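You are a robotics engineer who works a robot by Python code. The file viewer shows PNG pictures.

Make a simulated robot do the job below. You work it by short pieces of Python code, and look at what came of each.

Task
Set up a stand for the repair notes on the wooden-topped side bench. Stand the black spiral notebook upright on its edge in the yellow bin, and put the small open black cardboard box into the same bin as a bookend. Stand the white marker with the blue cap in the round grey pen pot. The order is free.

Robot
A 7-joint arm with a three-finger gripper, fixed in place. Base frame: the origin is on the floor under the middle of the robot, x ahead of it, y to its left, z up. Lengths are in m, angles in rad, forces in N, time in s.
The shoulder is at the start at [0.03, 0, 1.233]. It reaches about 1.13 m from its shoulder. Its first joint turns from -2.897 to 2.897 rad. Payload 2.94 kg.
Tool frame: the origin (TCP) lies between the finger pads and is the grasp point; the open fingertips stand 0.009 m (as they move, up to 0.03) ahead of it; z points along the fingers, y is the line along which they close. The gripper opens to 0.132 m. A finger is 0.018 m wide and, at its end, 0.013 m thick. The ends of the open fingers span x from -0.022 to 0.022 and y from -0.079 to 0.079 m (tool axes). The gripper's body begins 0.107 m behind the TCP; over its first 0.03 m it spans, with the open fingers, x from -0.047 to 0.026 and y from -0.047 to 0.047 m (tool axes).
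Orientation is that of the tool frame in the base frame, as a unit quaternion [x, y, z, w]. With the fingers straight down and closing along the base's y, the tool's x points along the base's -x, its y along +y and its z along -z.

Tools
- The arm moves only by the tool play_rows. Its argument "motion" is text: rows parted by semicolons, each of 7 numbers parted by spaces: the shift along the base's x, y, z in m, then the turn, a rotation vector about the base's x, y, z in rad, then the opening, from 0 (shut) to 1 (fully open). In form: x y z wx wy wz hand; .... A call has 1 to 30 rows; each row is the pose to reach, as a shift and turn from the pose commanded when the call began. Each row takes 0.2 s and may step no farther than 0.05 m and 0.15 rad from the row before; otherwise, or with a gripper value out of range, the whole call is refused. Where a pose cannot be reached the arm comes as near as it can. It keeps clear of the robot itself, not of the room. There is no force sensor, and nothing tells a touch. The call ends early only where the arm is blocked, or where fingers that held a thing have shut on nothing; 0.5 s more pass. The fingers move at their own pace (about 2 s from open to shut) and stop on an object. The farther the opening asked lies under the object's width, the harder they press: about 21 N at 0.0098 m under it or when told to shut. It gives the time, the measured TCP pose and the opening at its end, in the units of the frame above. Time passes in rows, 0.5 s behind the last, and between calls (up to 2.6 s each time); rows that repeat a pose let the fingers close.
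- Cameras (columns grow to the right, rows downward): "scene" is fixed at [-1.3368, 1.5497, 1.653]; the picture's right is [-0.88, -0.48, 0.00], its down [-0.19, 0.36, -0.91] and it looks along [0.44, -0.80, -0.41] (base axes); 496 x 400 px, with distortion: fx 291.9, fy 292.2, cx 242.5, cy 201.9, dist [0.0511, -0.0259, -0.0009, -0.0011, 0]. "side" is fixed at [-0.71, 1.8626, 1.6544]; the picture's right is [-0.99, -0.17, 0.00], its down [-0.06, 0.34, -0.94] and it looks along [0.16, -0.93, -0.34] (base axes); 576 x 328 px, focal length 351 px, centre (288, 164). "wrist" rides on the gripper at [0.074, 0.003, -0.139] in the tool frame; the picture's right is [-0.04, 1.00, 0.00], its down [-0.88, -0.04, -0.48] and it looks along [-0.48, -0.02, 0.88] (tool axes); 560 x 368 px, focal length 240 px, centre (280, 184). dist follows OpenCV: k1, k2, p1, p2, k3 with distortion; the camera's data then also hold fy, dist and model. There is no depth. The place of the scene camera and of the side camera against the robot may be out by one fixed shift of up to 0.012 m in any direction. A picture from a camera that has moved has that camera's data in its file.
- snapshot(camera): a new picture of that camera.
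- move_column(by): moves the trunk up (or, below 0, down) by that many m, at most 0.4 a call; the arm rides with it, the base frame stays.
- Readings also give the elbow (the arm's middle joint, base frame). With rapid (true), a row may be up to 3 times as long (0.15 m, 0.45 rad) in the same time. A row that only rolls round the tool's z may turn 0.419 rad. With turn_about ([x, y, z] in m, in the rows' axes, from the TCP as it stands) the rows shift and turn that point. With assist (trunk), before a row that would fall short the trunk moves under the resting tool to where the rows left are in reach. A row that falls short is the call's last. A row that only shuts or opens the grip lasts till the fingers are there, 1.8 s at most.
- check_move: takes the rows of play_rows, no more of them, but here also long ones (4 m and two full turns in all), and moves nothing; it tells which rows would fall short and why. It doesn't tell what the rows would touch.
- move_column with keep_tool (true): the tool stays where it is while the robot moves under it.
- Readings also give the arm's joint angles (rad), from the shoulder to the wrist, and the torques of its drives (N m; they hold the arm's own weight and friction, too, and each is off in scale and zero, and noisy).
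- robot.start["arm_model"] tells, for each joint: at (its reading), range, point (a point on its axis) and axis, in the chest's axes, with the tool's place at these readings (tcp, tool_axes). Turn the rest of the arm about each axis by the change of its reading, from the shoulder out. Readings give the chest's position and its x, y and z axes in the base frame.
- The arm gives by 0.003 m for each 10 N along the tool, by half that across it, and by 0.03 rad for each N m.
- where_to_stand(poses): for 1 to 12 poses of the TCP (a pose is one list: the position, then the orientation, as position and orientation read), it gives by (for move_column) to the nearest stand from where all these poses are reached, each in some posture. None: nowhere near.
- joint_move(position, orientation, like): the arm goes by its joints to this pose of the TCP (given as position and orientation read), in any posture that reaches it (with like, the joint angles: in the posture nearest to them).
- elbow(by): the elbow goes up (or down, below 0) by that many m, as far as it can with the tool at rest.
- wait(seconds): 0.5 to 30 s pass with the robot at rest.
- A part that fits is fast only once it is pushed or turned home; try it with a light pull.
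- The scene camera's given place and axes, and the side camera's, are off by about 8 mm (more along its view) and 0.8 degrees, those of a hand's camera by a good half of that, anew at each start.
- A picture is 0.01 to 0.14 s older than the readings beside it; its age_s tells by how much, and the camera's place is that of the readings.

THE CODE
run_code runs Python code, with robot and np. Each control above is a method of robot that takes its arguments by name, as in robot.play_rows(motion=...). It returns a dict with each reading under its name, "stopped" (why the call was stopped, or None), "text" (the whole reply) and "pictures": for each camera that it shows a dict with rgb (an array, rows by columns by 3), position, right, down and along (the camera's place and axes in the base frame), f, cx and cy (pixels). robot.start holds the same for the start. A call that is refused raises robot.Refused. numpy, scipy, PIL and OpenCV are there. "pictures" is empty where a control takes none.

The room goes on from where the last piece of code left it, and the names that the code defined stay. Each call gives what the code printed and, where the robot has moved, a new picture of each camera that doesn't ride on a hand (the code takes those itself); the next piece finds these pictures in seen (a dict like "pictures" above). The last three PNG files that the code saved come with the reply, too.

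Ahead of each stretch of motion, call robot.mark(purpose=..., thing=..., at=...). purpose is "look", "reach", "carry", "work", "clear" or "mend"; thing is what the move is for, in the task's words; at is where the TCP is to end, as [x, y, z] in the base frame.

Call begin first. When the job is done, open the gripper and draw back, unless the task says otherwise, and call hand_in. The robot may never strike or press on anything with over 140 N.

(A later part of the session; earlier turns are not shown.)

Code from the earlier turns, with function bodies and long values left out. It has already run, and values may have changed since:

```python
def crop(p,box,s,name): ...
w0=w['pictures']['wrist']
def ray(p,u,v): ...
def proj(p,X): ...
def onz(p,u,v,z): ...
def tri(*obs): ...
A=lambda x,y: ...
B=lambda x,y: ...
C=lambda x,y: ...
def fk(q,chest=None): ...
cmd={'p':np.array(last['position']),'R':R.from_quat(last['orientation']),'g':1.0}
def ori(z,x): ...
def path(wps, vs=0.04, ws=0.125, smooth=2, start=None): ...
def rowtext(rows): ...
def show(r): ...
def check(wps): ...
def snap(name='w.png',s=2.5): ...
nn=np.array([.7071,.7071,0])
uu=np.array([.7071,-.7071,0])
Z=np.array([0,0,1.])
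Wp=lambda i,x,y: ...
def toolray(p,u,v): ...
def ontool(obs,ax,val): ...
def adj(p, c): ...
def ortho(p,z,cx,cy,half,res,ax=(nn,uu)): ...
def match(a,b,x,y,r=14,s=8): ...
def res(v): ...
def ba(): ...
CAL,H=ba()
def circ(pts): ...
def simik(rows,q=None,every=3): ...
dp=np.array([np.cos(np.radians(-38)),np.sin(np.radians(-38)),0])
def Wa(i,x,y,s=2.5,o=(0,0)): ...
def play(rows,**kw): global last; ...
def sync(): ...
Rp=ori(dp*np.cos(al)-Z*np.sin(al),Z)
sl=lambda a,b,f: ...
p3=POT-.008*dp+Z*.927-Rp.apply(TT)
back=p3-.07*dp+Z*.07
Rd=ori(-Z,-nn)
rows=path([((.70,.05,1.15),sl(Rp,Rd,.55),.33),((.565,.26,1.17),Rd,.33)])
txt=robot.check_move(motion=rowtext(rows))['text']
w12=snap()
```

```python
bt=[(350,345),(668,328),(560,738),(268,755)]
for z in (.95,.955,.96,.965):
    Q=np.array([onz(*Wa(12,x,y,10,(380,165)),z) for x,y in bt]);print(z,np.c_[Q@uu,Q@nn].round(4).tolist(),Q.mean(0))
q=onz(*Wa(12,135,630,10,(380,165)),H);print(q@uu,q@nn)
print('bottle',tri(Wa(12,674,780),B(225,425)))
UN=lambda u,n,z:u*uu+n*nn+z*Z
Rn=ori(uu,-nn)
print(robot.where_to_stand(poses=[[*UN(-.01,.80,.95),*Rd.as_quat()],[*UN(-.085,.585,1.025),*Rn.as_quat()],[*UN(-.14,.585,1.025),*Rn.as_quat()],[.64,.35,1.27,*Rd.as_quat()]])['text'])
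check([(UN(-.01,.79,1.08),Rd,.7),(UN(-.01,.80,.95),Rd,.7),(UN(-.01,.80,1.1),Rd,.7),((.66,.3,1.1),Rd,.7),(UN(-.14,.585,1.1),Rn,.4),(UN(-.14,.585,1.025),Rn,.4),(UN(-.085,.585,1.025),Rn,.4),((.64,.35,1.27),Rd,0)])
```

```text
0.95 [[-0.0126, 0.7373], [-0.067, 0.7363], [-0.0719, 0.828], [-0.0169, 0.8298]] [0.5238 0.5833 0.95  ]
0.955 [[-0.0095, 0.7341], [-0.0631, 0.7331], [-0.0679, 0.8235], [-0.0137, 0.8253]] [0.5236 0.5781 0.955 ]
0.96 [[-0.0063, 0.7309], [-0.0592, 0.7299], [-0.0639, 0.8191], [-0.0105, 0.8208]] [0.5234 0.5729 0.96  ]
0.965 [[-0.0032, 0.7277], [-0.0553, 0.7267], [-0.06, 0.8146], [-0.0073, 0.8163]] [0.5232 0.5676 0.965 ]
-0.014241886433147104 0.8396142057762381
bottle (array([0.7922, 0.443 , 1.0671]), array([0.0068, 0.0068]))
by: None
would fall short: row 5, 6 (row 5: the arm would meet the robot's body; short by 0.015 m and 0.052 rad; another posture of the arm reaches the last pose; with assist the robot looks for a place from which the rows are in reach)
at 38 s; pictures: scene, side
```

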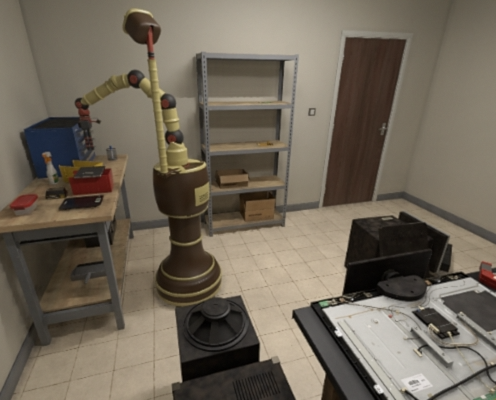

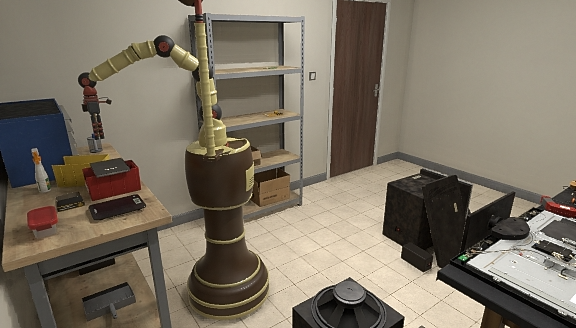

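```python
robot.mark(purpose='reach',thing='small open black cardboard box',at=UN(-.04,.785,.945).tolist())
play(path([(UN(-.02,.765,1.10),Rd,.68),(UN(-.04,.785,1.035),Rd,.68)]))
w13=snap()
```

```text
{'stopped': None, 'clock': 41.2, 'position': [0.5276, 0.5842, 1.0351], 'orientation': [-0.38, 0.925, 0.001, -0.002], 'finger_gap': 0.0892, 'joint angles': [-0.864, 0.712, 0.473, 0.84, 0.003, 1.112, 0.082], 'joint torques': [3.01, -37.15, -28.97, -12.72, -0.04, -0.15, -0.01], 'elbow': [0.2702, 0.2806, 1.4554], 'chest position': [0.0051, 0.0076, 1.2374]}
["joints allow a turn about the tool's z of: [2.793, -2.967]"]
err [0.0008 0.0008 0.0001] [ 0.0003  0.0045 -0.0058]
wrist pic 13
at 41 s; pictures: scene, side, w.png
```

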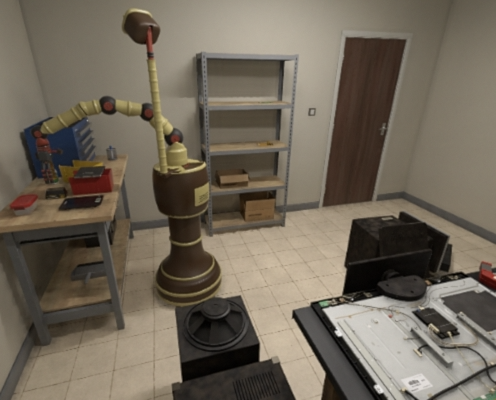

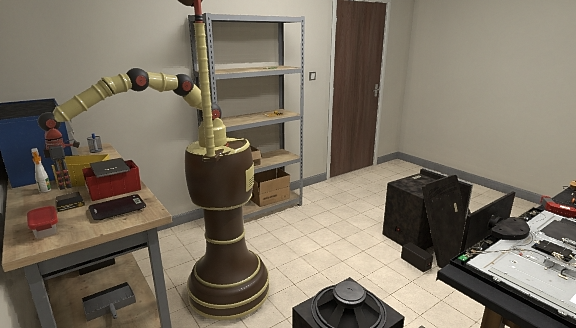

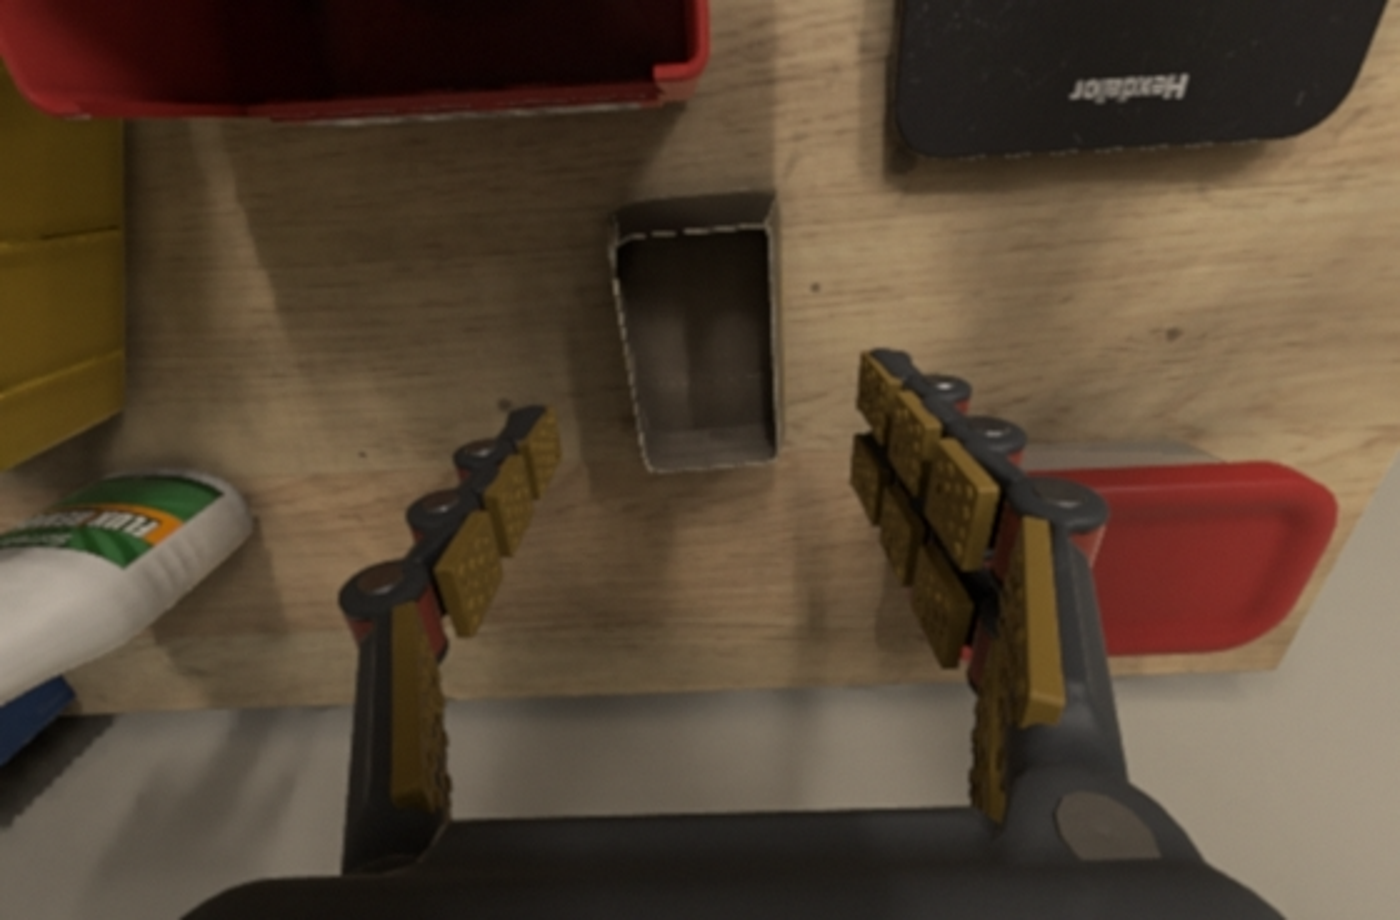

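```python
b13=[(614,240),(770,226),(776,460),(648,471)]
Q=[]
for a_,b_ in zip(bt,b13):
    q,e=tri(Wa(12,*a_,10,(380,165)),Wa(13,*b_));Q.append(q);print(round(q@uu,4),round(q@nn,4),q[2].round(4),e)
for z in(.95,):
    Q=np.array([onz(*Wa(13,*b_),z) for b_ in b13]);print(np.c_[Q@uu,Q@nn])
Qb=np.array([onz(*Wa(13,*b_),H) for b_ in [(618,207),(775,191),(780,410)]]);print(np.c_[Qb@uu,Qb@nn])
print('knot',tri(Wa(12,1116,576),Wa(13,1172,333)))
print('red corner',tri(Wa(12,1178,497),Wa(13,706,75)))
YA=np.array([.578,.192,0]);ya=np.array([np.cos(np.radians(18)),np.sin(np.radians(18)),0]);yb=np.cross(Z,ya)
ab=lambda q:np.array([(q-YA)@ya,(q-YA)@yb,q[2]])
print('left wall foot',ab(onz(*Wa(13,123,125),H)),ab(onz(*Wa(13,123,405),H)))
print('right wall foot',ab(onz(*Wa(1,1287,503),H)),ab(onz(*Wa(1,1055,710),H)),ab(onz(*Wa(0,1228,485),H)))
print('top',[ab(onz(*Wa(12,x,y,6,(170,75)),1.019)) for x,y in [(345,135),(70,985),(110,1005),(565,1155),(600,1155),(850,722),(1020,425)]])
print('floor',[ab(onz(*Wa(12,x,y,6,(170,75)),H+.003)) for x,y in [(410,205),(290,550),(720,640),(600,875),(470,832)]])
```

```text
-0.0133 0.7391 0.9483 [0.0008 0.0008]
-0.0683 0.7376 0.9481 [0.0002 0.0002]
-0.0714 0.8289 0.9504 [0.0011 0.0011]
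-0.0172 0.8318 0.9494 [0.0012 0.0012]
[[-0.0131  0.7395]
 [-0.068   0.7376]
 [-0.071   0.8302]
 [-0.0167  0.8327]]
[[-0.0093  0.7331]
 [-0.0754  0.7301]
 [-0.0788  0.8295]]
knot (array([0.4773, 0.5702, 1.0591]), array([0.0543, 0.0543]))
red corner (array([0.4591, 0.5262, 1.0185]), array([0.0013, 0.0013]))
left wall foot [0.0922 0.1472 0.899 ] [0.2237 0.1472 0.899 ]
right wall foot [0.0026 0.0071 0.899 ] [0.1825 0.0061 0.899 ] [0.2174 0.0032 0.899 ]
top [array([ 0.0017, -0.0003,  1.019 ]), array([0.2292, 0.0017, 1.019 ]), array([0.2315, 0.0128, 1.019 ]), array([0.2324, 0.1412, 1.019 ]), array([0.2284, 0.15  , 1.019 ]), array([0.0765, 0.1478, 1.019 ]), array([-0.0018,  0.1464,  1.019 ])]
floor [array([0.0368, 0.0062, 0.902 ]), array([0.1488, 0.0075, 0.902 ]), array([0.1223, 0.1408, 0.902 ]), array([0.222 , 0.1424, 0.902 ]), array([0.2238, 0.095 , 0.902 ])]
at 41 s; pictures: none, as the robot has not moved
```

```python
az=lambda d:np.array([np.cos(np.radians(d)),np.sin(np.radians(d)),0])
Rb=ori(-Z,-az(47));gb=UN(-.0425,.783,.944)
play(path([(gb,Rb,.66)],vs=.025)+[(gb,Rb,.054/.132)])
w14=snap()
```

```text
{'stopped': None, 'clock': 43.8, 'position': [0.5239, 0.5831, 0.943], 'orientation': [-0.398, 0.917, -0.001, -0.003], 'finger_gap': 0.0719, 'joint angles': [-0.867, 0.799, 0.539, 0.799, 0.0, 1.002, 0.049], 'joint torques': [1.67, -36.91, -28.95, -12.5, 0.05, 0.23, 0.19], 'elbow': [0.2788, 0.2957, 1.4037], 'chest position': [0.005, 0.0072, 1.2374]}
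["joints allow a turn about the tool's z of: [2.967, -2.967]"]
err [ 0.0003 -0.0006 -0.001 ] [-0.0042  0.0047 -0.0013]
wrist pic 14
at 44 s; pictures: scene, side, w.png
```

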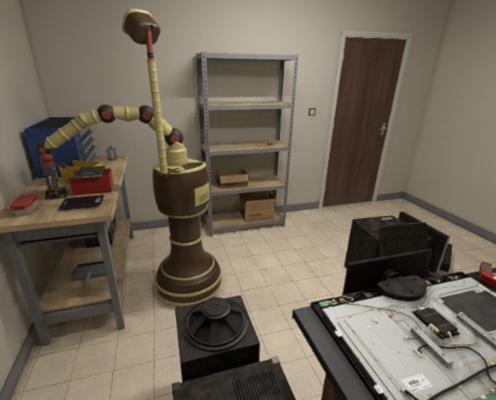

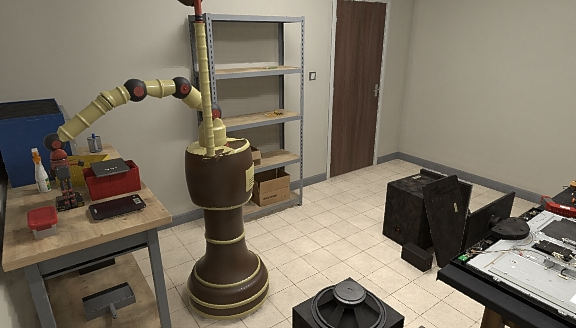

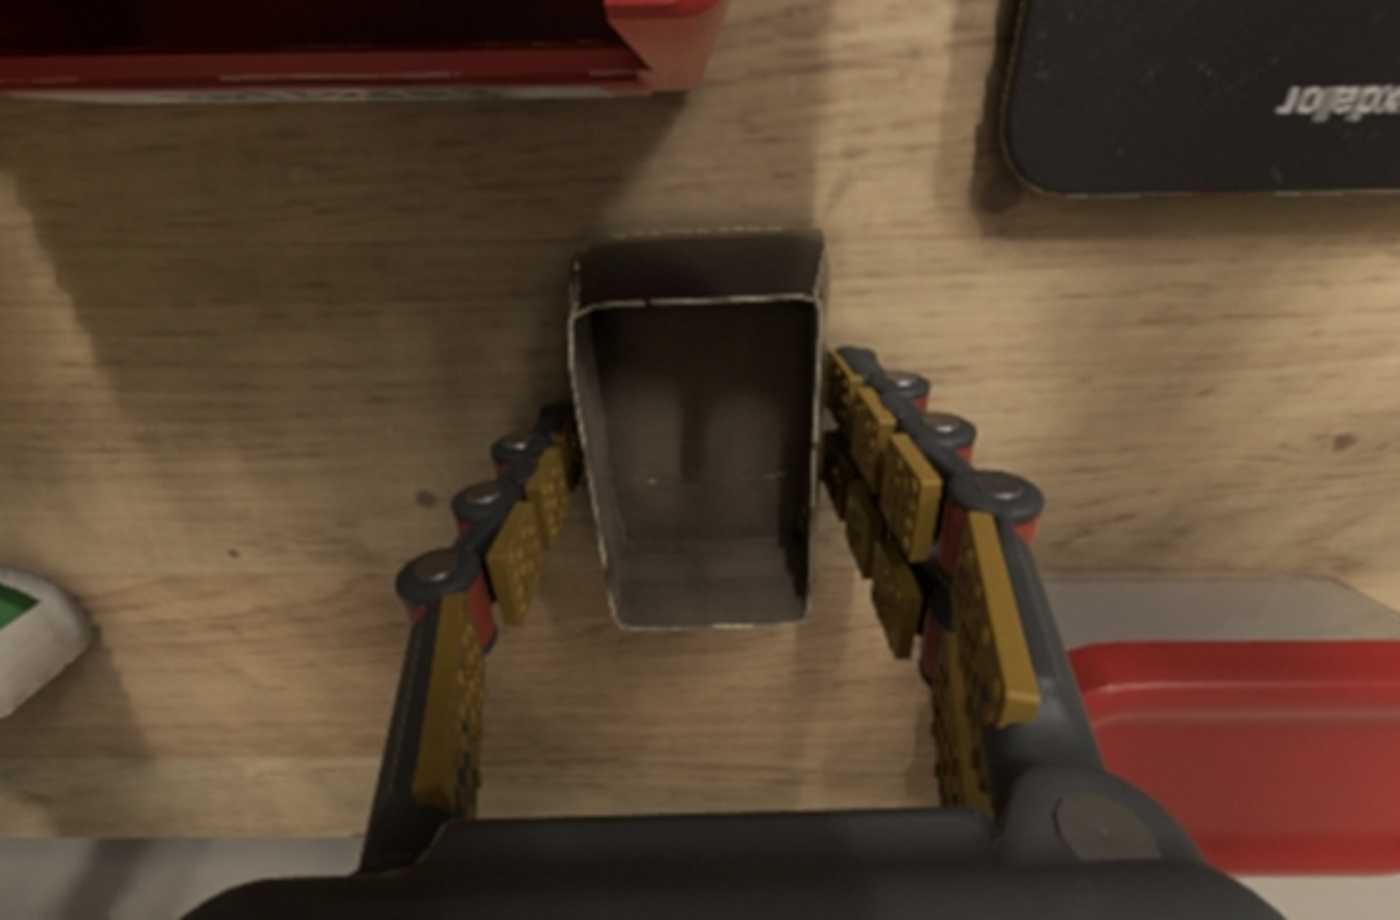

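```python
intool=lambda w,q:w['tR'].inv().apply(q-w['tp'])
BT=np.array([intool(w14,onz(*Wa(14,*b_),.949)) for b_ in [(570,312),(819,295),(808,622),(619,629)]]);print(BT)
print([intool(w14,onz(*Wa(14,*b_),H)) for b_ in [(580,250),(700,230),(822,230)]])
AB=lambda a,b,z:YA+a*ya+b*yb+z*Z
Rc=ori(-Z,-yb)
rows=path([(gb+Z*.13,Rb,cmd['g']),(gb+Z*.165+.06*uu,sl(Rb,Rc,.2),cmd['g']),(AB(.118,.074,1.11),Rc,cmd['g']),(AB(.118,.074,1.08),Rc,cmd['g'])])
txt=robot.check_move(motion=rowtext(rows+[(AB(.118,.066,.95),Rc,.4)]))['text'];print(txt)
assert txt.startswith('every row')
robot.mark(purpose='carry',thing='small open black cardboard box',at=AB(.118,.066,.948).tolist())
play(rows);w15=snap()
```

```text
[[ 0.0416 -0.0284 -0.0058]
 [ 0.043   0.0276 -0.0057]
 [-0.053   0.029  -0.0063]
 [-0.0534 -0.0274 -0.0064]]
[array([ 0.0475, -0.0343,  0.0442]), array([0.0515, 0.0013, 0.0443]), array([0.05  , 0.0367, 0.0443])]
every row is in reach
{'stopped': None, 'clock': 47.5, 'position': [0.6689, 0.2966, 1.0811], 'orientation': [0.808, -0.59, 0.002, 0.0], 'finger_gap': 0.0719, 'joint angles': [-0.438, 0.456, 0.592, 1.023, -0.003, 1.066, -1.442], 'joint torques': [1.98, -35.96, -32.41, -14.57, -0.14, 0.0, 0.08], 'elbow': [0.3115, 0.1305, 1.5156], 'chest position': [0.0062, 0.0031, 1.2372]}
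["joints allow a turn about the tool's z of: [4.363, -1.571]"]
err [ 0.0015 -0.0022  0.0011] [-0.0024 -0.0032 -0.0048]
wrist pic 15
at 47 s; pictures: scene, side, w.png
```

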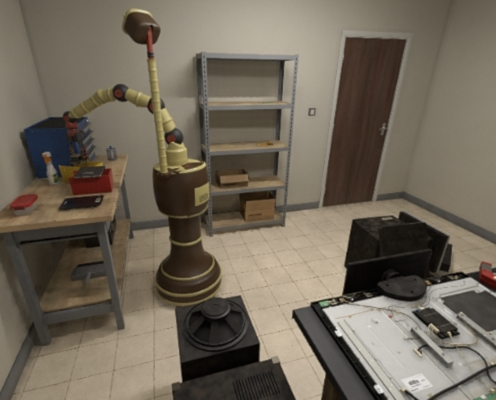

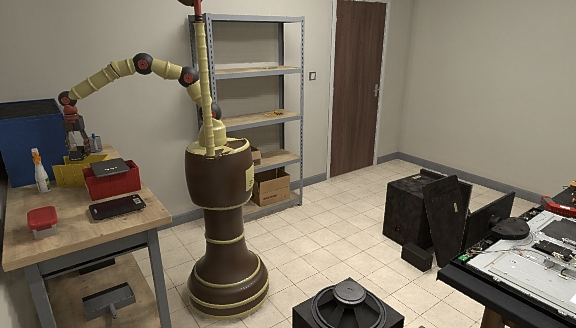

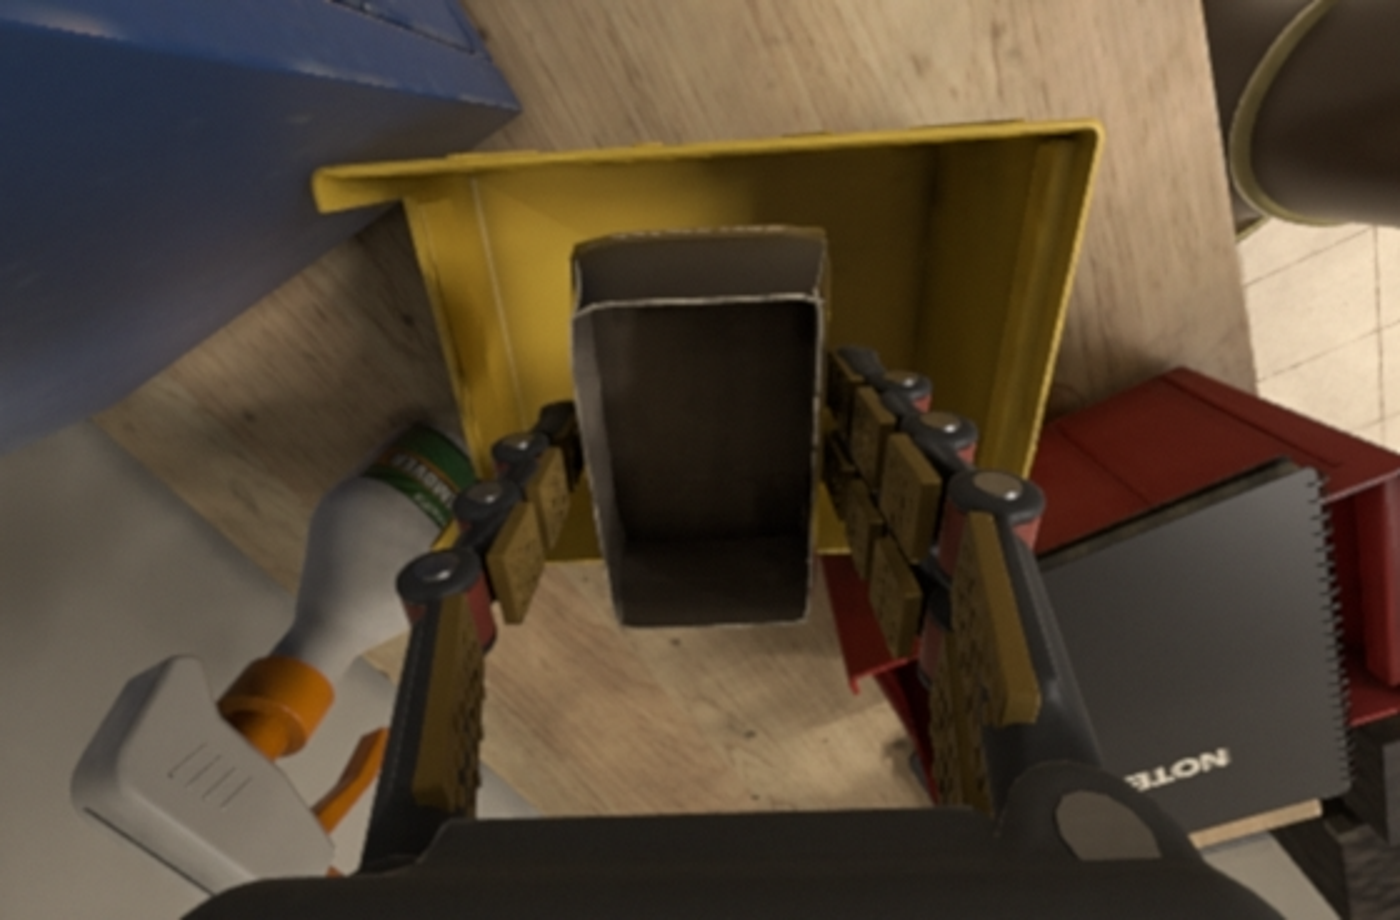

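```python
print('A',tri(Wa(15,1101,124),Wa(12,345,135,6,(170,75))),'B',tri(Wa(15,315,175),Wa(12,68,988,6,(170,75))))
print('top',[ab(onz(*Wa(15,x,y),1.019)) for x,y in [(1101,124),(315,175),(322,212),(700,143),(700,153),(560,561),(835,554),(1028,470)]])
print('floor',[ab(onz(*Wa(15,x,y),H+.003)) for x,y in [(475,180),(520,410),(937,150),(915,350)]])
print('nb corner',[(lambda t:(t[0]@uu,t[0]@nn,t[0][2],t[1]))(tri(Wa(15,*a_),Wa(12,*b_))) for a_,b_ in [((1310,470),(897,141)),((1228,764),(1251,244)),((1226,748),(1227,245))]])
crop(w15,(400,140,560,350),6,'a.png');crop(w15,(340,35,460,210),6,'b.png');crop(w12,(345,0,560,200),5,'c.png')
```

```text
A (array([0.5782, 0.1914, 1.0261]), array([0.0013, 0.0013])) B (array([0.796 , 0.264 , 1.0196]), array([0.0005, 0.0005]))
top [array([-0.0045, -0.0019,  1.019 ]), array([0.2297, 0.0007, 1.019 ]), array([0.2311, 0.011 , 1.019 ]), array([ 0.1131, -0.0025,  1.019 ]), array([0.1132, 0.0002, 1.019 ]), array([0.1785, 0.1481, 1.019 ]), array([0.0645, 0.1502, 1.019 ]), array([-0.0072,  0.114 ,  1.019 ])]
floor [array([0.2214, 0.0083, 0.902 ]), array([0.2222, 0.1279, 0.902 ]), array([0.0015, 0.0057, 0.902 ]), array([0.0002, 0.103 , 0.902 ])]
nb corner [(np.float64(0.1347416129498516), np.float64(0.5104378457293962), np.float64(1.0388236334850138), array([0.0004, 0.0004])), (np.float64(-0.020407247249846695), np.float64(0.5563719668377044), np.float64(1.0384966496773596), array([0., 0.])), (np.float64(-0.010053991447137969), np.float64(0.5557230786118874), np.float64(1.0378886730623855), array([0.0009, 0.0009]))]
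at 47 s; pictures: a.png, b.png, c.png
```

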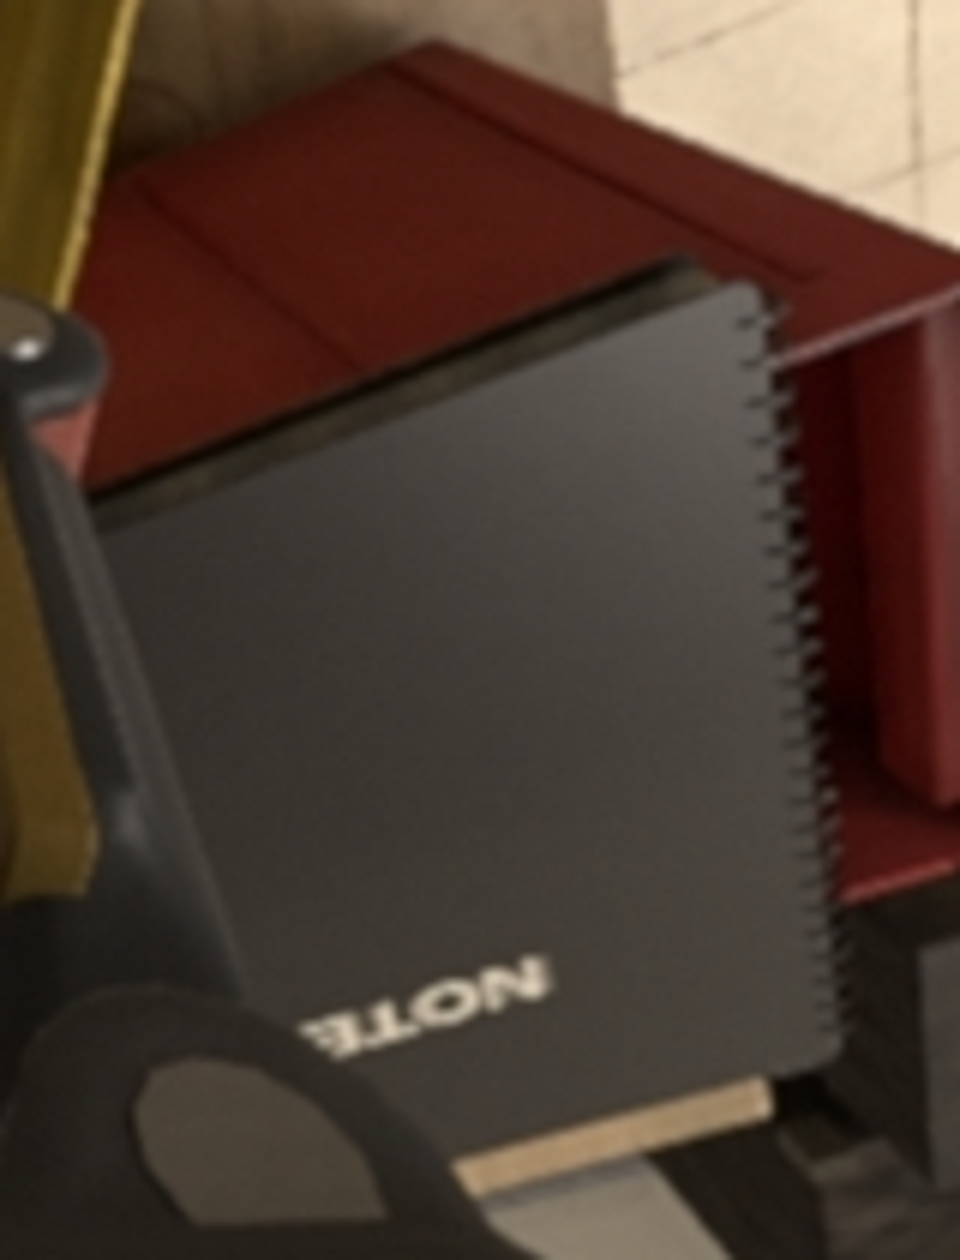

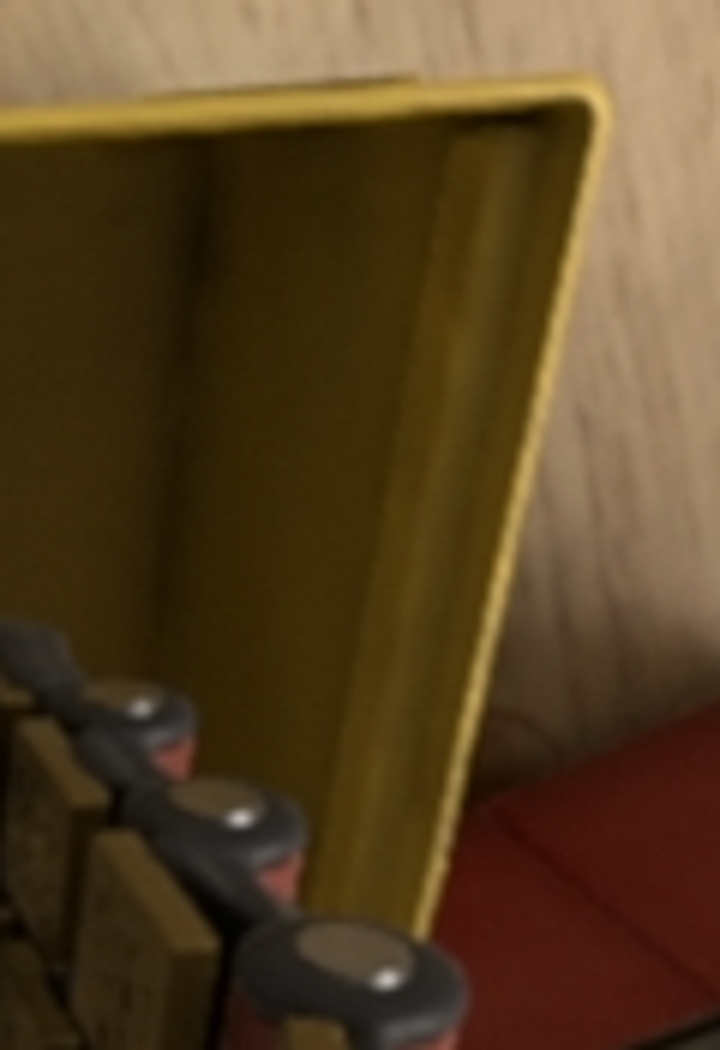

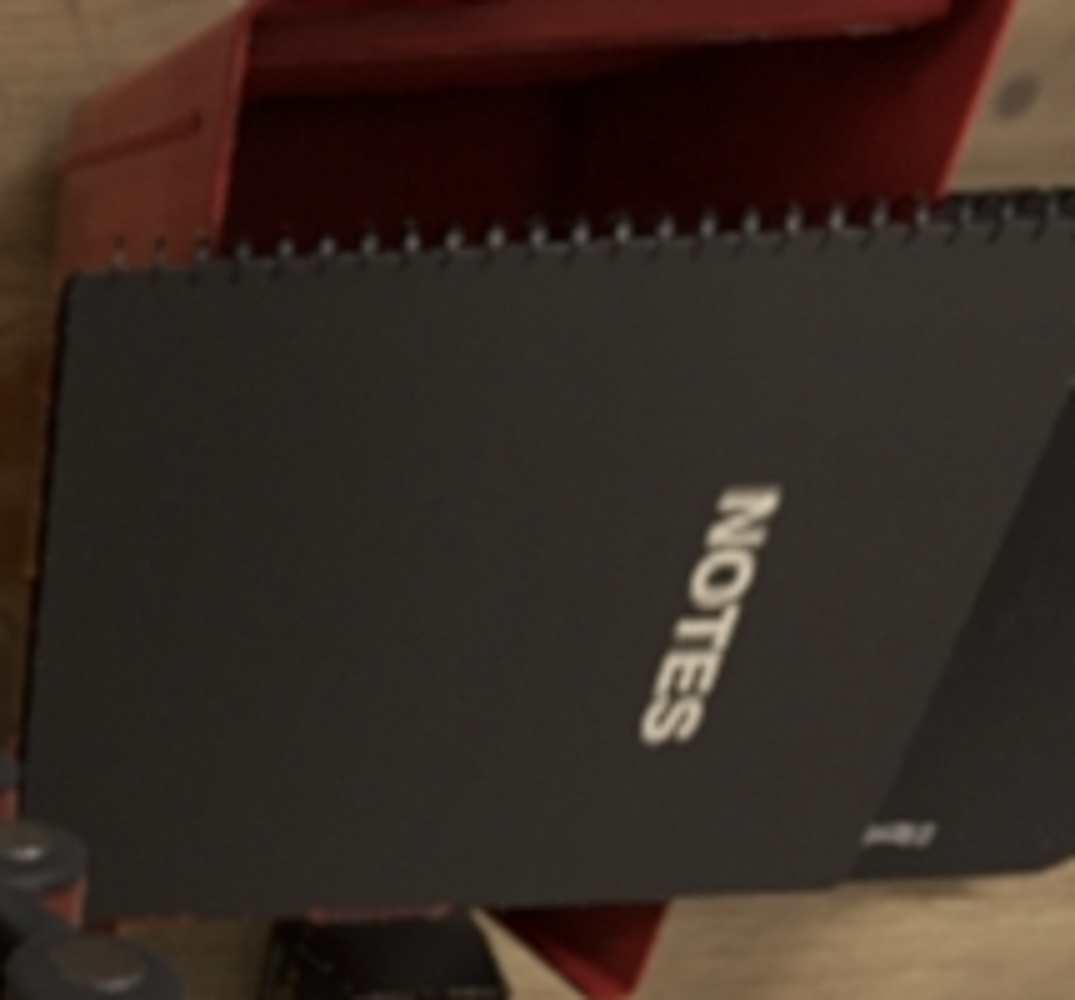

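```python
E=np.array([.0009,-.0008,.0002]);g=cmd['g']
pb=AB(.119,.060,.9472)-E
robot.mark(purpose='carry',thing='small open black cardboard box',at=pb.tolist())
play(path([(AB(.119,.069,1.04)-E,Rc,g),(AB(.119,.064,.98)-E,Rc,g),(pb+Z*.008,Rc,g),(pb,Rc,g)],vs=.017,smooth=3))
w16=snap()
print(ab(w16['tp']))
```

```text
{'stopped': None, 'clock': 50.0, 'position': [0.6728, 0.2857, 0.9475], 'orientation': [0.808, -0.59, 0.003, 0.0], 'finger_gap': 0.0719, 'joint angles': [-0.419, 0.593, 0.663, 1.007, -0.007, 0.871, -1.456], 'joint torques': [2.87, -35.86, -29.95, -12.52, -0.09, 0.01, 0.02], 'elbow': [0.3514, 0.142, 1.4533], 'chest position': [0.0066, 0.0032, 1.2372]}
["joints allow a turn about the tool's z of: [4.363, -1.396]"]
err [ 0.0011 -0.0009  0.0005] [-0.0035 -0.0049 -0.0048]
wrist pic 16
[0.1191 0.0598 0.9475]
at 50 s; pictures: scene, side, w.png
```

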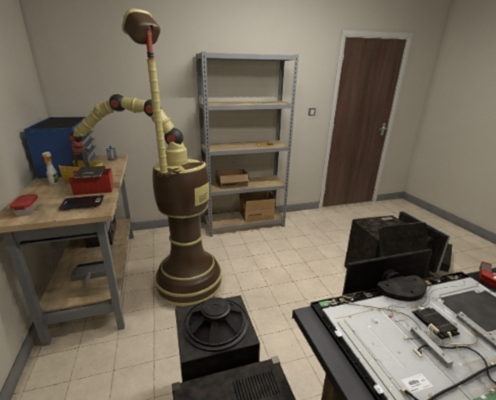

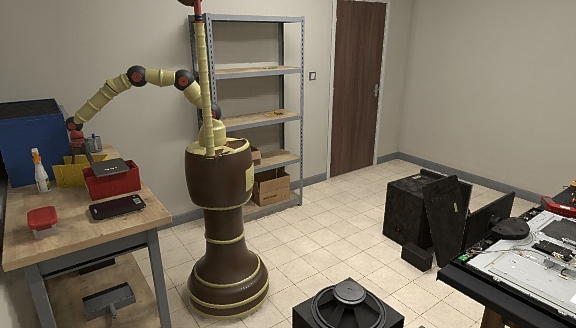

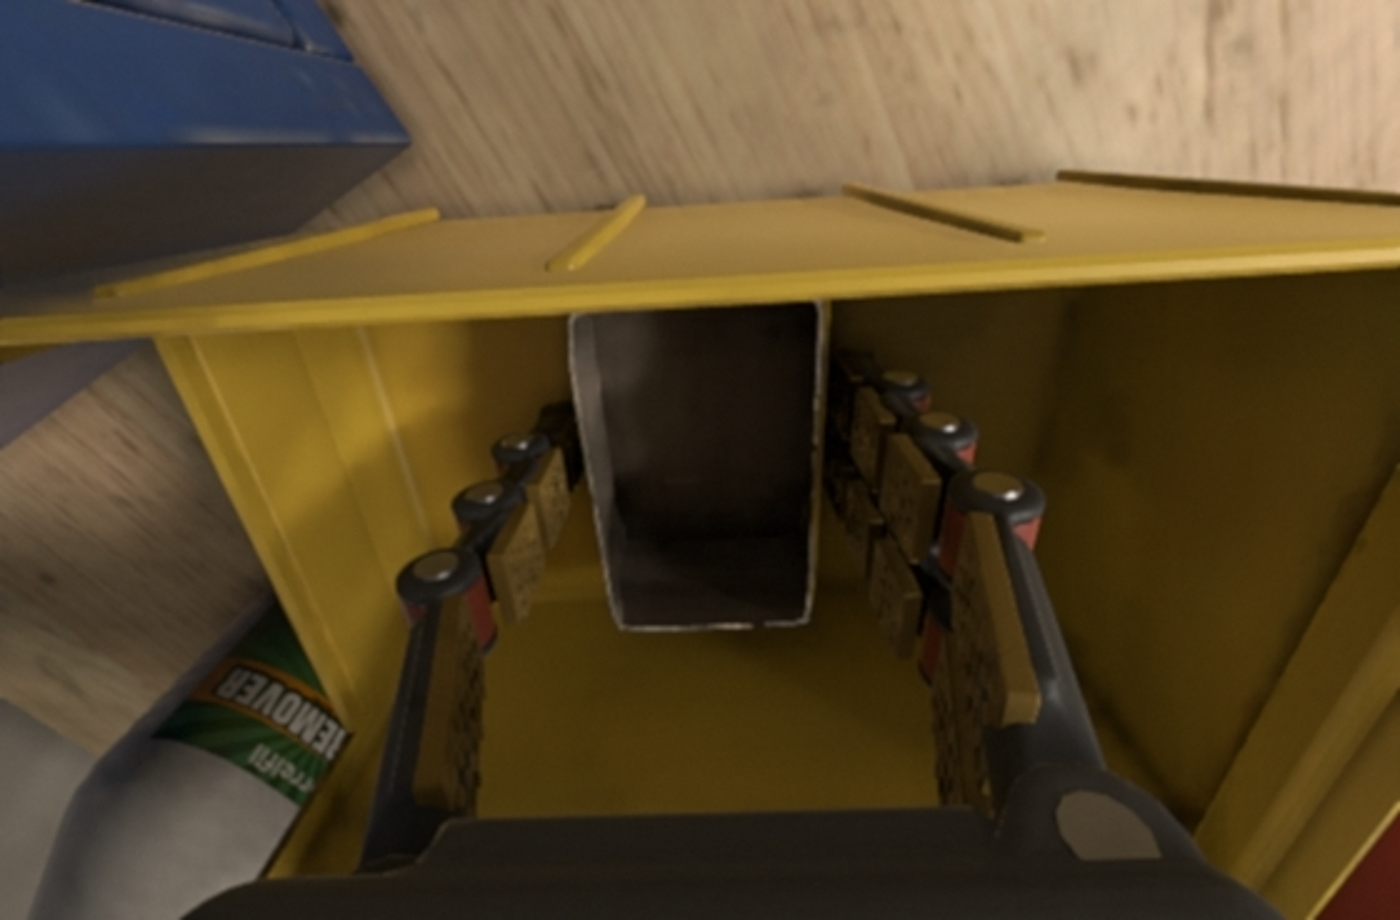

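```python
print('rim',[ab(onz(*Wa(16,x,y),1.022)) for x,y in [(100,319),(700,287),(1300,252),(700,302)]])
print('foot',[ab(onz(*Wa(16,x,y),H)) for x,y in [(480,214),(740,202),(1000,187)]])
print('left foot',ab(onz(*Wa(16,560,571),H+.003)))
print('box',ab(w16['tp']+w16['tR'].apply([.0515,0,.044])),[ab(w16['tp']+w16['tR'].apply(q)) for q in BT])
print('red wall',[(lambda q:(q@uu,q@nn))(onz(*Wa(12,x,y,5,(345,0)),1.022)) for x,y in [(945,190),(1012,10),(212,250)]])
print('nb',[(lambda q:(round(q@uu,4),round(q@nn,4)))(onz(*Wa(12,x,y,5,(345,0)),1.038)) for x,y in [(70,275),(30,780),(848,885),(1070,390),(1000,226),(200,914)]])
print('nb15',[(lambda q:(round(q@uu,4),round(q@nn,4)))(onz(*Wa(15,x,y,6,(400,140)),1.038)) for x,y in [(760,280),(105,537),(835,1062),(460,1160)]])
up=pb+Z*.15
for azd in(-45,-50,-55,-60):
  for n0 in (.58,.595):
    Rn=ori(az(azd),-az(azd+90))
    pre=UN(-.122,n0,1.03);gn=UN(-.082,n0,1.03)
    print(azd,n0,end=' ');check([(up,Rc,.6),(pre+Z*.07,sl(Rc,Rn,.8),.4),(pre,Rn,.4),(gn,Rn,.4)])
```

```text
rim [array([ 0.1824, -0.0007,  1.022 ]), array([ 0.1161, -0.001 ,  1.022 ]), array([ 0.0529, -0.0016,  1.022 ]), array([0.1162, 0.0006, 1.022 ])]
foot [array([0.1805, 0.0004, 0.899 ]), array([0.1046, 0.0008, 0.899 ]), array([0.0301, 0.0004, 0.899 ])]
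left foot [0.1767 0.1288 0.902 ]
box [0.119  0.0081 0.9038] [array([0.1473, 0.0181, 0.9536]), array([0.0913, 0.017 , 0.9533]), array([0.0904, 0.113 , 0.9535]), array([0.1468, 0.1131, 0.9537])]
red wall [(np.float64(-0.046709264026788044), np.float64(0.5022147932720893)), (np.float64(-0.04630355414246607), np.float64(0.4726046571100328)), (np.float64(0.10058445523852448), np.float64(0.506308149679667))]
nb [(np.float64(0.1342), np.float64(0.5095)), (np.float64(0.1322), np.float64(0.616)), (np.float64(-0.0747), np.float64(0.6532)), (np.float64(-0.0737), np.float64(0.5396)), (np.float64(-0.0456), np.float64(0.5091)), (np.float64(0.0859), np.float64(0.6542))]
nb15 [(np.float64(0.1345), np.float64(0.5075)), (np.float64(0.135), np.float64(0.6021)), (np.float64(-0.074), np.float64(0.508)), (np.float64(-0.0712), np.float64(0.58))]
-45 0.58 would fall short: row 3, 4 (row 3: the arm would meet the robot's body; short by 0.058 m and 0.314 rad; another posture of the arm reaches the last pose; with assist the robot looks for a place from which the rows are in reach)
-45 0.595 would fall short: row 3 (row 3: the arm would meet the robot's body; short by 0.047 m and 0.244 rad; another posture of the arm reaches the last pose; with assist the robot looks for a place from which the rows are in reach)
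-50 0.58 would fall short: row 3 (row 3: the arm would meet the robot's body; short by 0.046 m and 0.244 rad; another posture of the arm reaches the last pose; with assist the robot looks for a place from which the rows are in reach)
-50 0.595 every row is in reach
-55 0.58 every row is in reach
-55 0.595 would fall short: row 3 (row 3: joint 6 at its end (1 is at the shoulder); short by 0.006 m and 0.035 rad; another posture of the arm reaches the last pose; with assist the robot looks for a place from which the rows are in reach)
-60 0.58 would fall short: row 3 (row 3: joint 6 at its end (1 is at the shoulder); short by 0.017 m and 0.105 rad; another posture of the arm reaches the last pose; with assist the robot looks for a place from which the rows are in reach)
-60 0.595 would fall short: row 3, 4 (row 3: joint 6 at its end (1 is at the shoulder); short by 0.019 m and 0.105 rad; the last pose is in reach with the trunk moved by 0.1 m; with assist the robot looks for a place from which the rows are in reach)
at 50 s; pictures: scene, side
```

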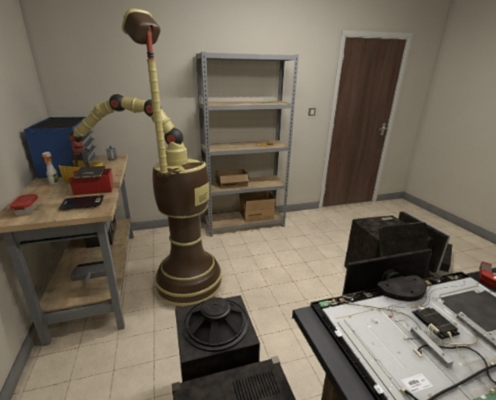

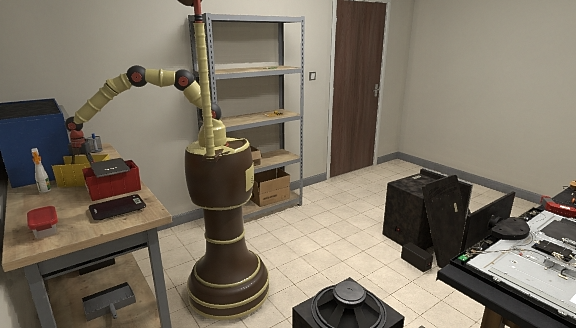

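```python
print('left foot?',ab(onz(*Wa(16,560,602),H+.003)))
def RN(azd,pit=0):return ori(az(azd)*np.cos(np.radians(pit))-Z*np.sin(np.radians(pit)),-az(azd+90))
for azd in(-50,-53,-56,-60):
    pre=UN(-.122,.589,1.03);gn=UN(-.082,.583,1.03)
    print(azd,robot.where_to_stand(poses=[[*pre,*RN(azd).as_quat()],[*gn,*RN(azd).as_quat()],[.64,.35,1.27,*Rd.as_quat()]])['text'])
up=AB(.119,.07,1.10)
pre=UN(-.125,.590,1.036);gn=UN(-.082,.583,1.0305)
rows=path([(UN(-.06,.62,1.15),sl(Rc,RN(-55,4),.6),.45),(pre+Z*.06-.005*uu,RN(-57,14),.4),(pre,RN(-55,4),.4)],start=(up,Rc,.66))
print(len(rows));simik(rows,every=2)
print(robot.check_move(motion=rowtext([(up,Rc,.66)]+rows+[(gn,RN(-52),.4)]))['text'])
print('black thing',tri(Wa(13,1186,75),Wa(12,1329,411)),tri(Wa(13,1073,96),Wa(14,1277,110)))
```

```text
left foot? [0.1792 0.1442 0.902 ]
-50 by: 0.0
-53 by: 0.0
-56 by: None
-60 by: None
18
0 [-0.45  0.43  0.58  1.04 -0.02  1.07 -1.41] e0.000 wrist [0.654 0.304 1.369] elb [0.31 0.14 1.52]
2 [-0.59  0.25  0.68  1.19 -0.22  0.91 -1.04] e0.000 wrist [0.558 0.357 1.373] elb [0.25 0.15 1.55]
4 [-0.79  0.13  0.76  1.28 -0.51  0.89 -0.51] e0.000 wrist [0.452 0.425 1.367] elb [0.19 0.17 1.57]
6 [-0.99  0.12  0.81  1.27 -0.74  1.05 -0.06] e0.000 wrist [0.354 0.497 1.35 ] elb [0.16 0.2  1.56]
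8 [-1.18  0.2   0.82  1.19 -0.85  1.29  0.26] e0.000 wrist [0.266 0.571 1.325] elb [0.13 0.24 1.54]
10 [-1.29  0.35  0.79  1.07 -0.88  1.53  0.5 ] e0.000 wrist [0.211 0.633 1.283] elb [0.11 0.29 1.5 ]
12 [-1.34  0.53  0.76  0.94 -0.88  1.73  0.7 ] e0.000 wrist [0.192 0.677 1.228] elb [0.11 0.34 1.45]
14 [-1.36  0.73  0.71  0.79 -0.86  1.93  0.87] e0.000 wrist [0.183 0.716 1.17 ] elb [0.11 0.37 1.39]
16 [-1.37  0.94  0.65  0.72 -0.92  2.01  0.94] e0.009 wrist [0.177 0.726 1.074] elb [0.11 0.4  1.32]
17 [-1.37  0.99  0.62  0.73 -0.94  2.01  0.95] e0.012 wrist [0.175 0.725 1.055] elb [0.11 0.4  1.31]
every row is in reach
black thing (array([0.3332, 0.6522, 0.9131]), array([0.0014, 0.0014])) (array([0.3663, 0.6271, 0.9128]), array([0.0003, 0.0003]))
at 50 s; pictures: scene, side
```

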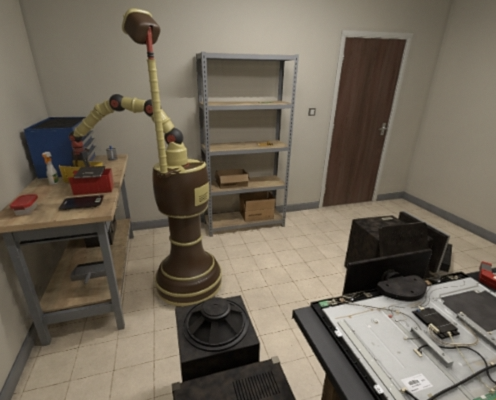

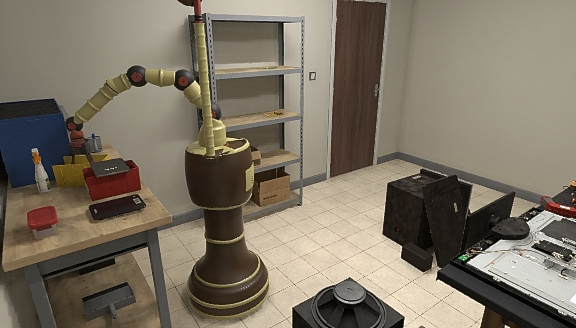

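```python
up=AB(.119,.085,1.09)
robot.mark(purpose='clear',thing='small open black cardboard box',at=up.tolist())
play([(pb,Rc,.68)]+path([(pb+Z*.06,Rc,.68),(up,Rc,.68)],vs=.03,start=(pb,Rc,.68)))
w17=snap()
```

```text
{'stopped': None, 'clock': 52.5, 'position': [0.6655, 0.31, 1.0911], 'orientation': [0.808, -0.59, 0.002, 0.001], 'finger_gap': 0.0894, 'joint angles': [-0.454, 0.468, 0.56, 1.025, -0.005, 1.084, -1.424], 'joint torques': [2.54, -32.18, -28.71, -12.61, -0.04, 0.14, -0.04], 'elbow': [0.3124, 0.1392, 1.5162], 'chest position': [0.0057, 0.0031, 1.2372]}
["joints allow a turn about the tool's z of: [4.363, -1.571]"]
err [0.0006 0.0004 0.0011] [-0.004  -0.0021 -0.0048]
wrist pic 17
at 53 s; pictures: scene, side, w.png
```

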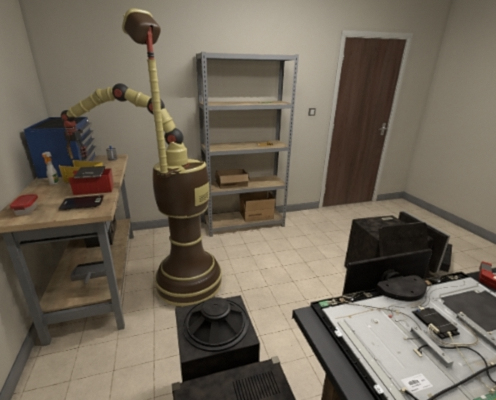

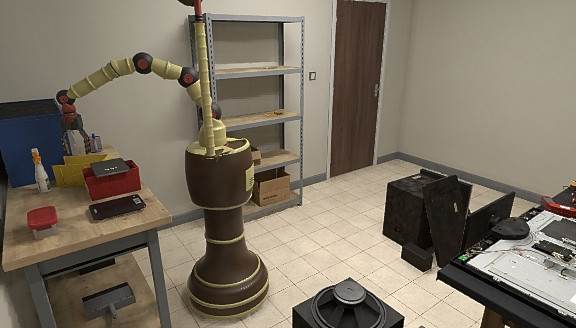

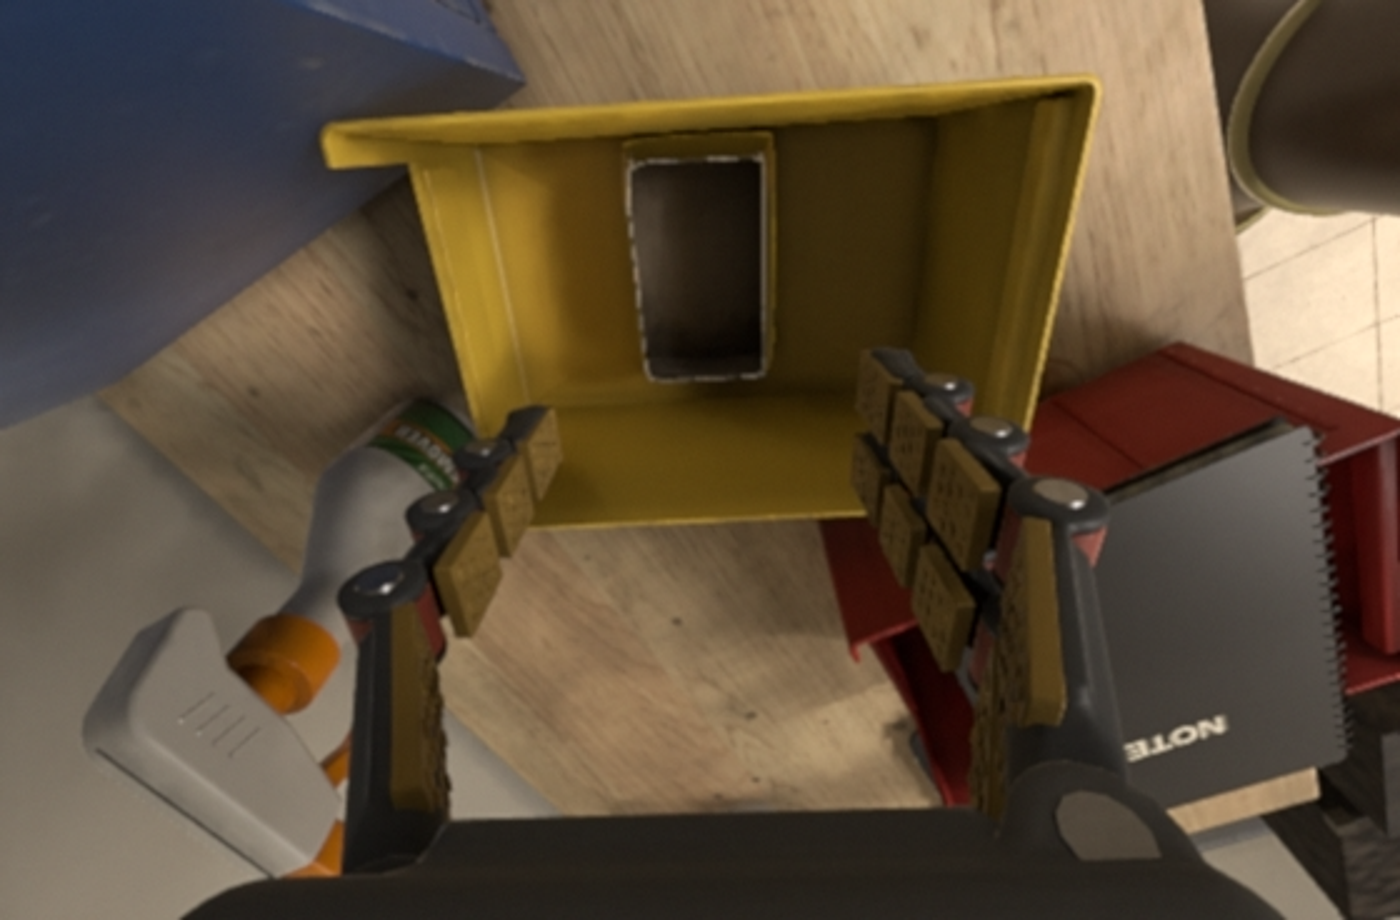

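```python
print('box top',[ab(onz(*Wa(17,x,y),.952)) for x,y in [(628,164),(765,156),(766,376),(647,380)]])
print('left rim',[ab(onz(*Wa(17,x,y),1.022)) for x,y in [(545,527),(700,521),(855,515)]],'foot',[ab(onz(*Wa(17,x,y),.902)) for x,y in [(600,403),(830,395)]])
print('right rim',[ab(onz(*Wa(17,x,y),1.022)) for x,y in [(400,121),(700,102),(1050,80)]])
pre=UN(-.125,.590,1.038);Rpre=RN(-53,5)
rows=path([(AB(.10,.14,1.14),sl(Rc,Rpre,.1),.6),(UN(-.06,.62,1.15),sl(Rc,RN(-55,4),.6),.45),(pre+Z*.06-.005*uu,RN(-55,15),.38),(pre,Rpre,.38)])
txt=robot.check_move(motion=rowtext(rows+[(gn,RN(-51),.38)]))['text'];print(txt)
assert txt.startswith('every row')
robot.mark(purpose='reach',thing='black spiral notebook',at=gn.tolist())
play(rows);w18=snap()
crop(robot.snapshot(camera='side')['pictures']['side'],(60,120,190,235),8,'a.png')
```

```text
box top [array([0.1448, 0.016 , 0.952 ]), array([0.0882, 0.0158, 0.952 ]), array([0.0876, 0.1113, 0.952 ]), array([0.1455, 0.1105, 0.952 ])]
left rim [array([0.1858, 0.1471, 1.022 ]), array([0.1215, 0.1473, 1.022 ]), array([0.0579, 0.1476, 1.022 ])] foot [array([0.1798, 0.1414, 0.902 ]), array([0.0454, 0.143 , 0.902 ])]
right rim [array([ 0.2044, -0.0003,  1.022 ]), array([ 0.1142, -0.0009,  1.022 ]), array([ 0.0116, -0.0015,  1.022 ])]
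every row is in reach
{'stopped': None, 'clock': 56.8, 'position': [0.3292, 0.5051, 1.0386], 'orientation': [-0.232, 0.7, -0.641, 0.214], 'finger_gap': 0.0498, 'joint angles': [-1.381, 0.925, 0.66, 0.764, -0.944, 1.997, 0.96], 'joint torques': [2.36, -36.02, -25.81, -9.16, -1.52, 1.89, -0.07], 'elbow': [0.107, 0.3933, 1.3271], 'chest position': [0.0031, 0.0085, 1.2365]}
["joints allow a turn about the tool's z of: [2.094, -4.014]"]
err [ 0.0004 -0.0005  0.0006] [ 0.0013 -0.0018 -0.0037]
wrist pic 18
at 57 s; pictures: scene, side, w.png, a.png
```

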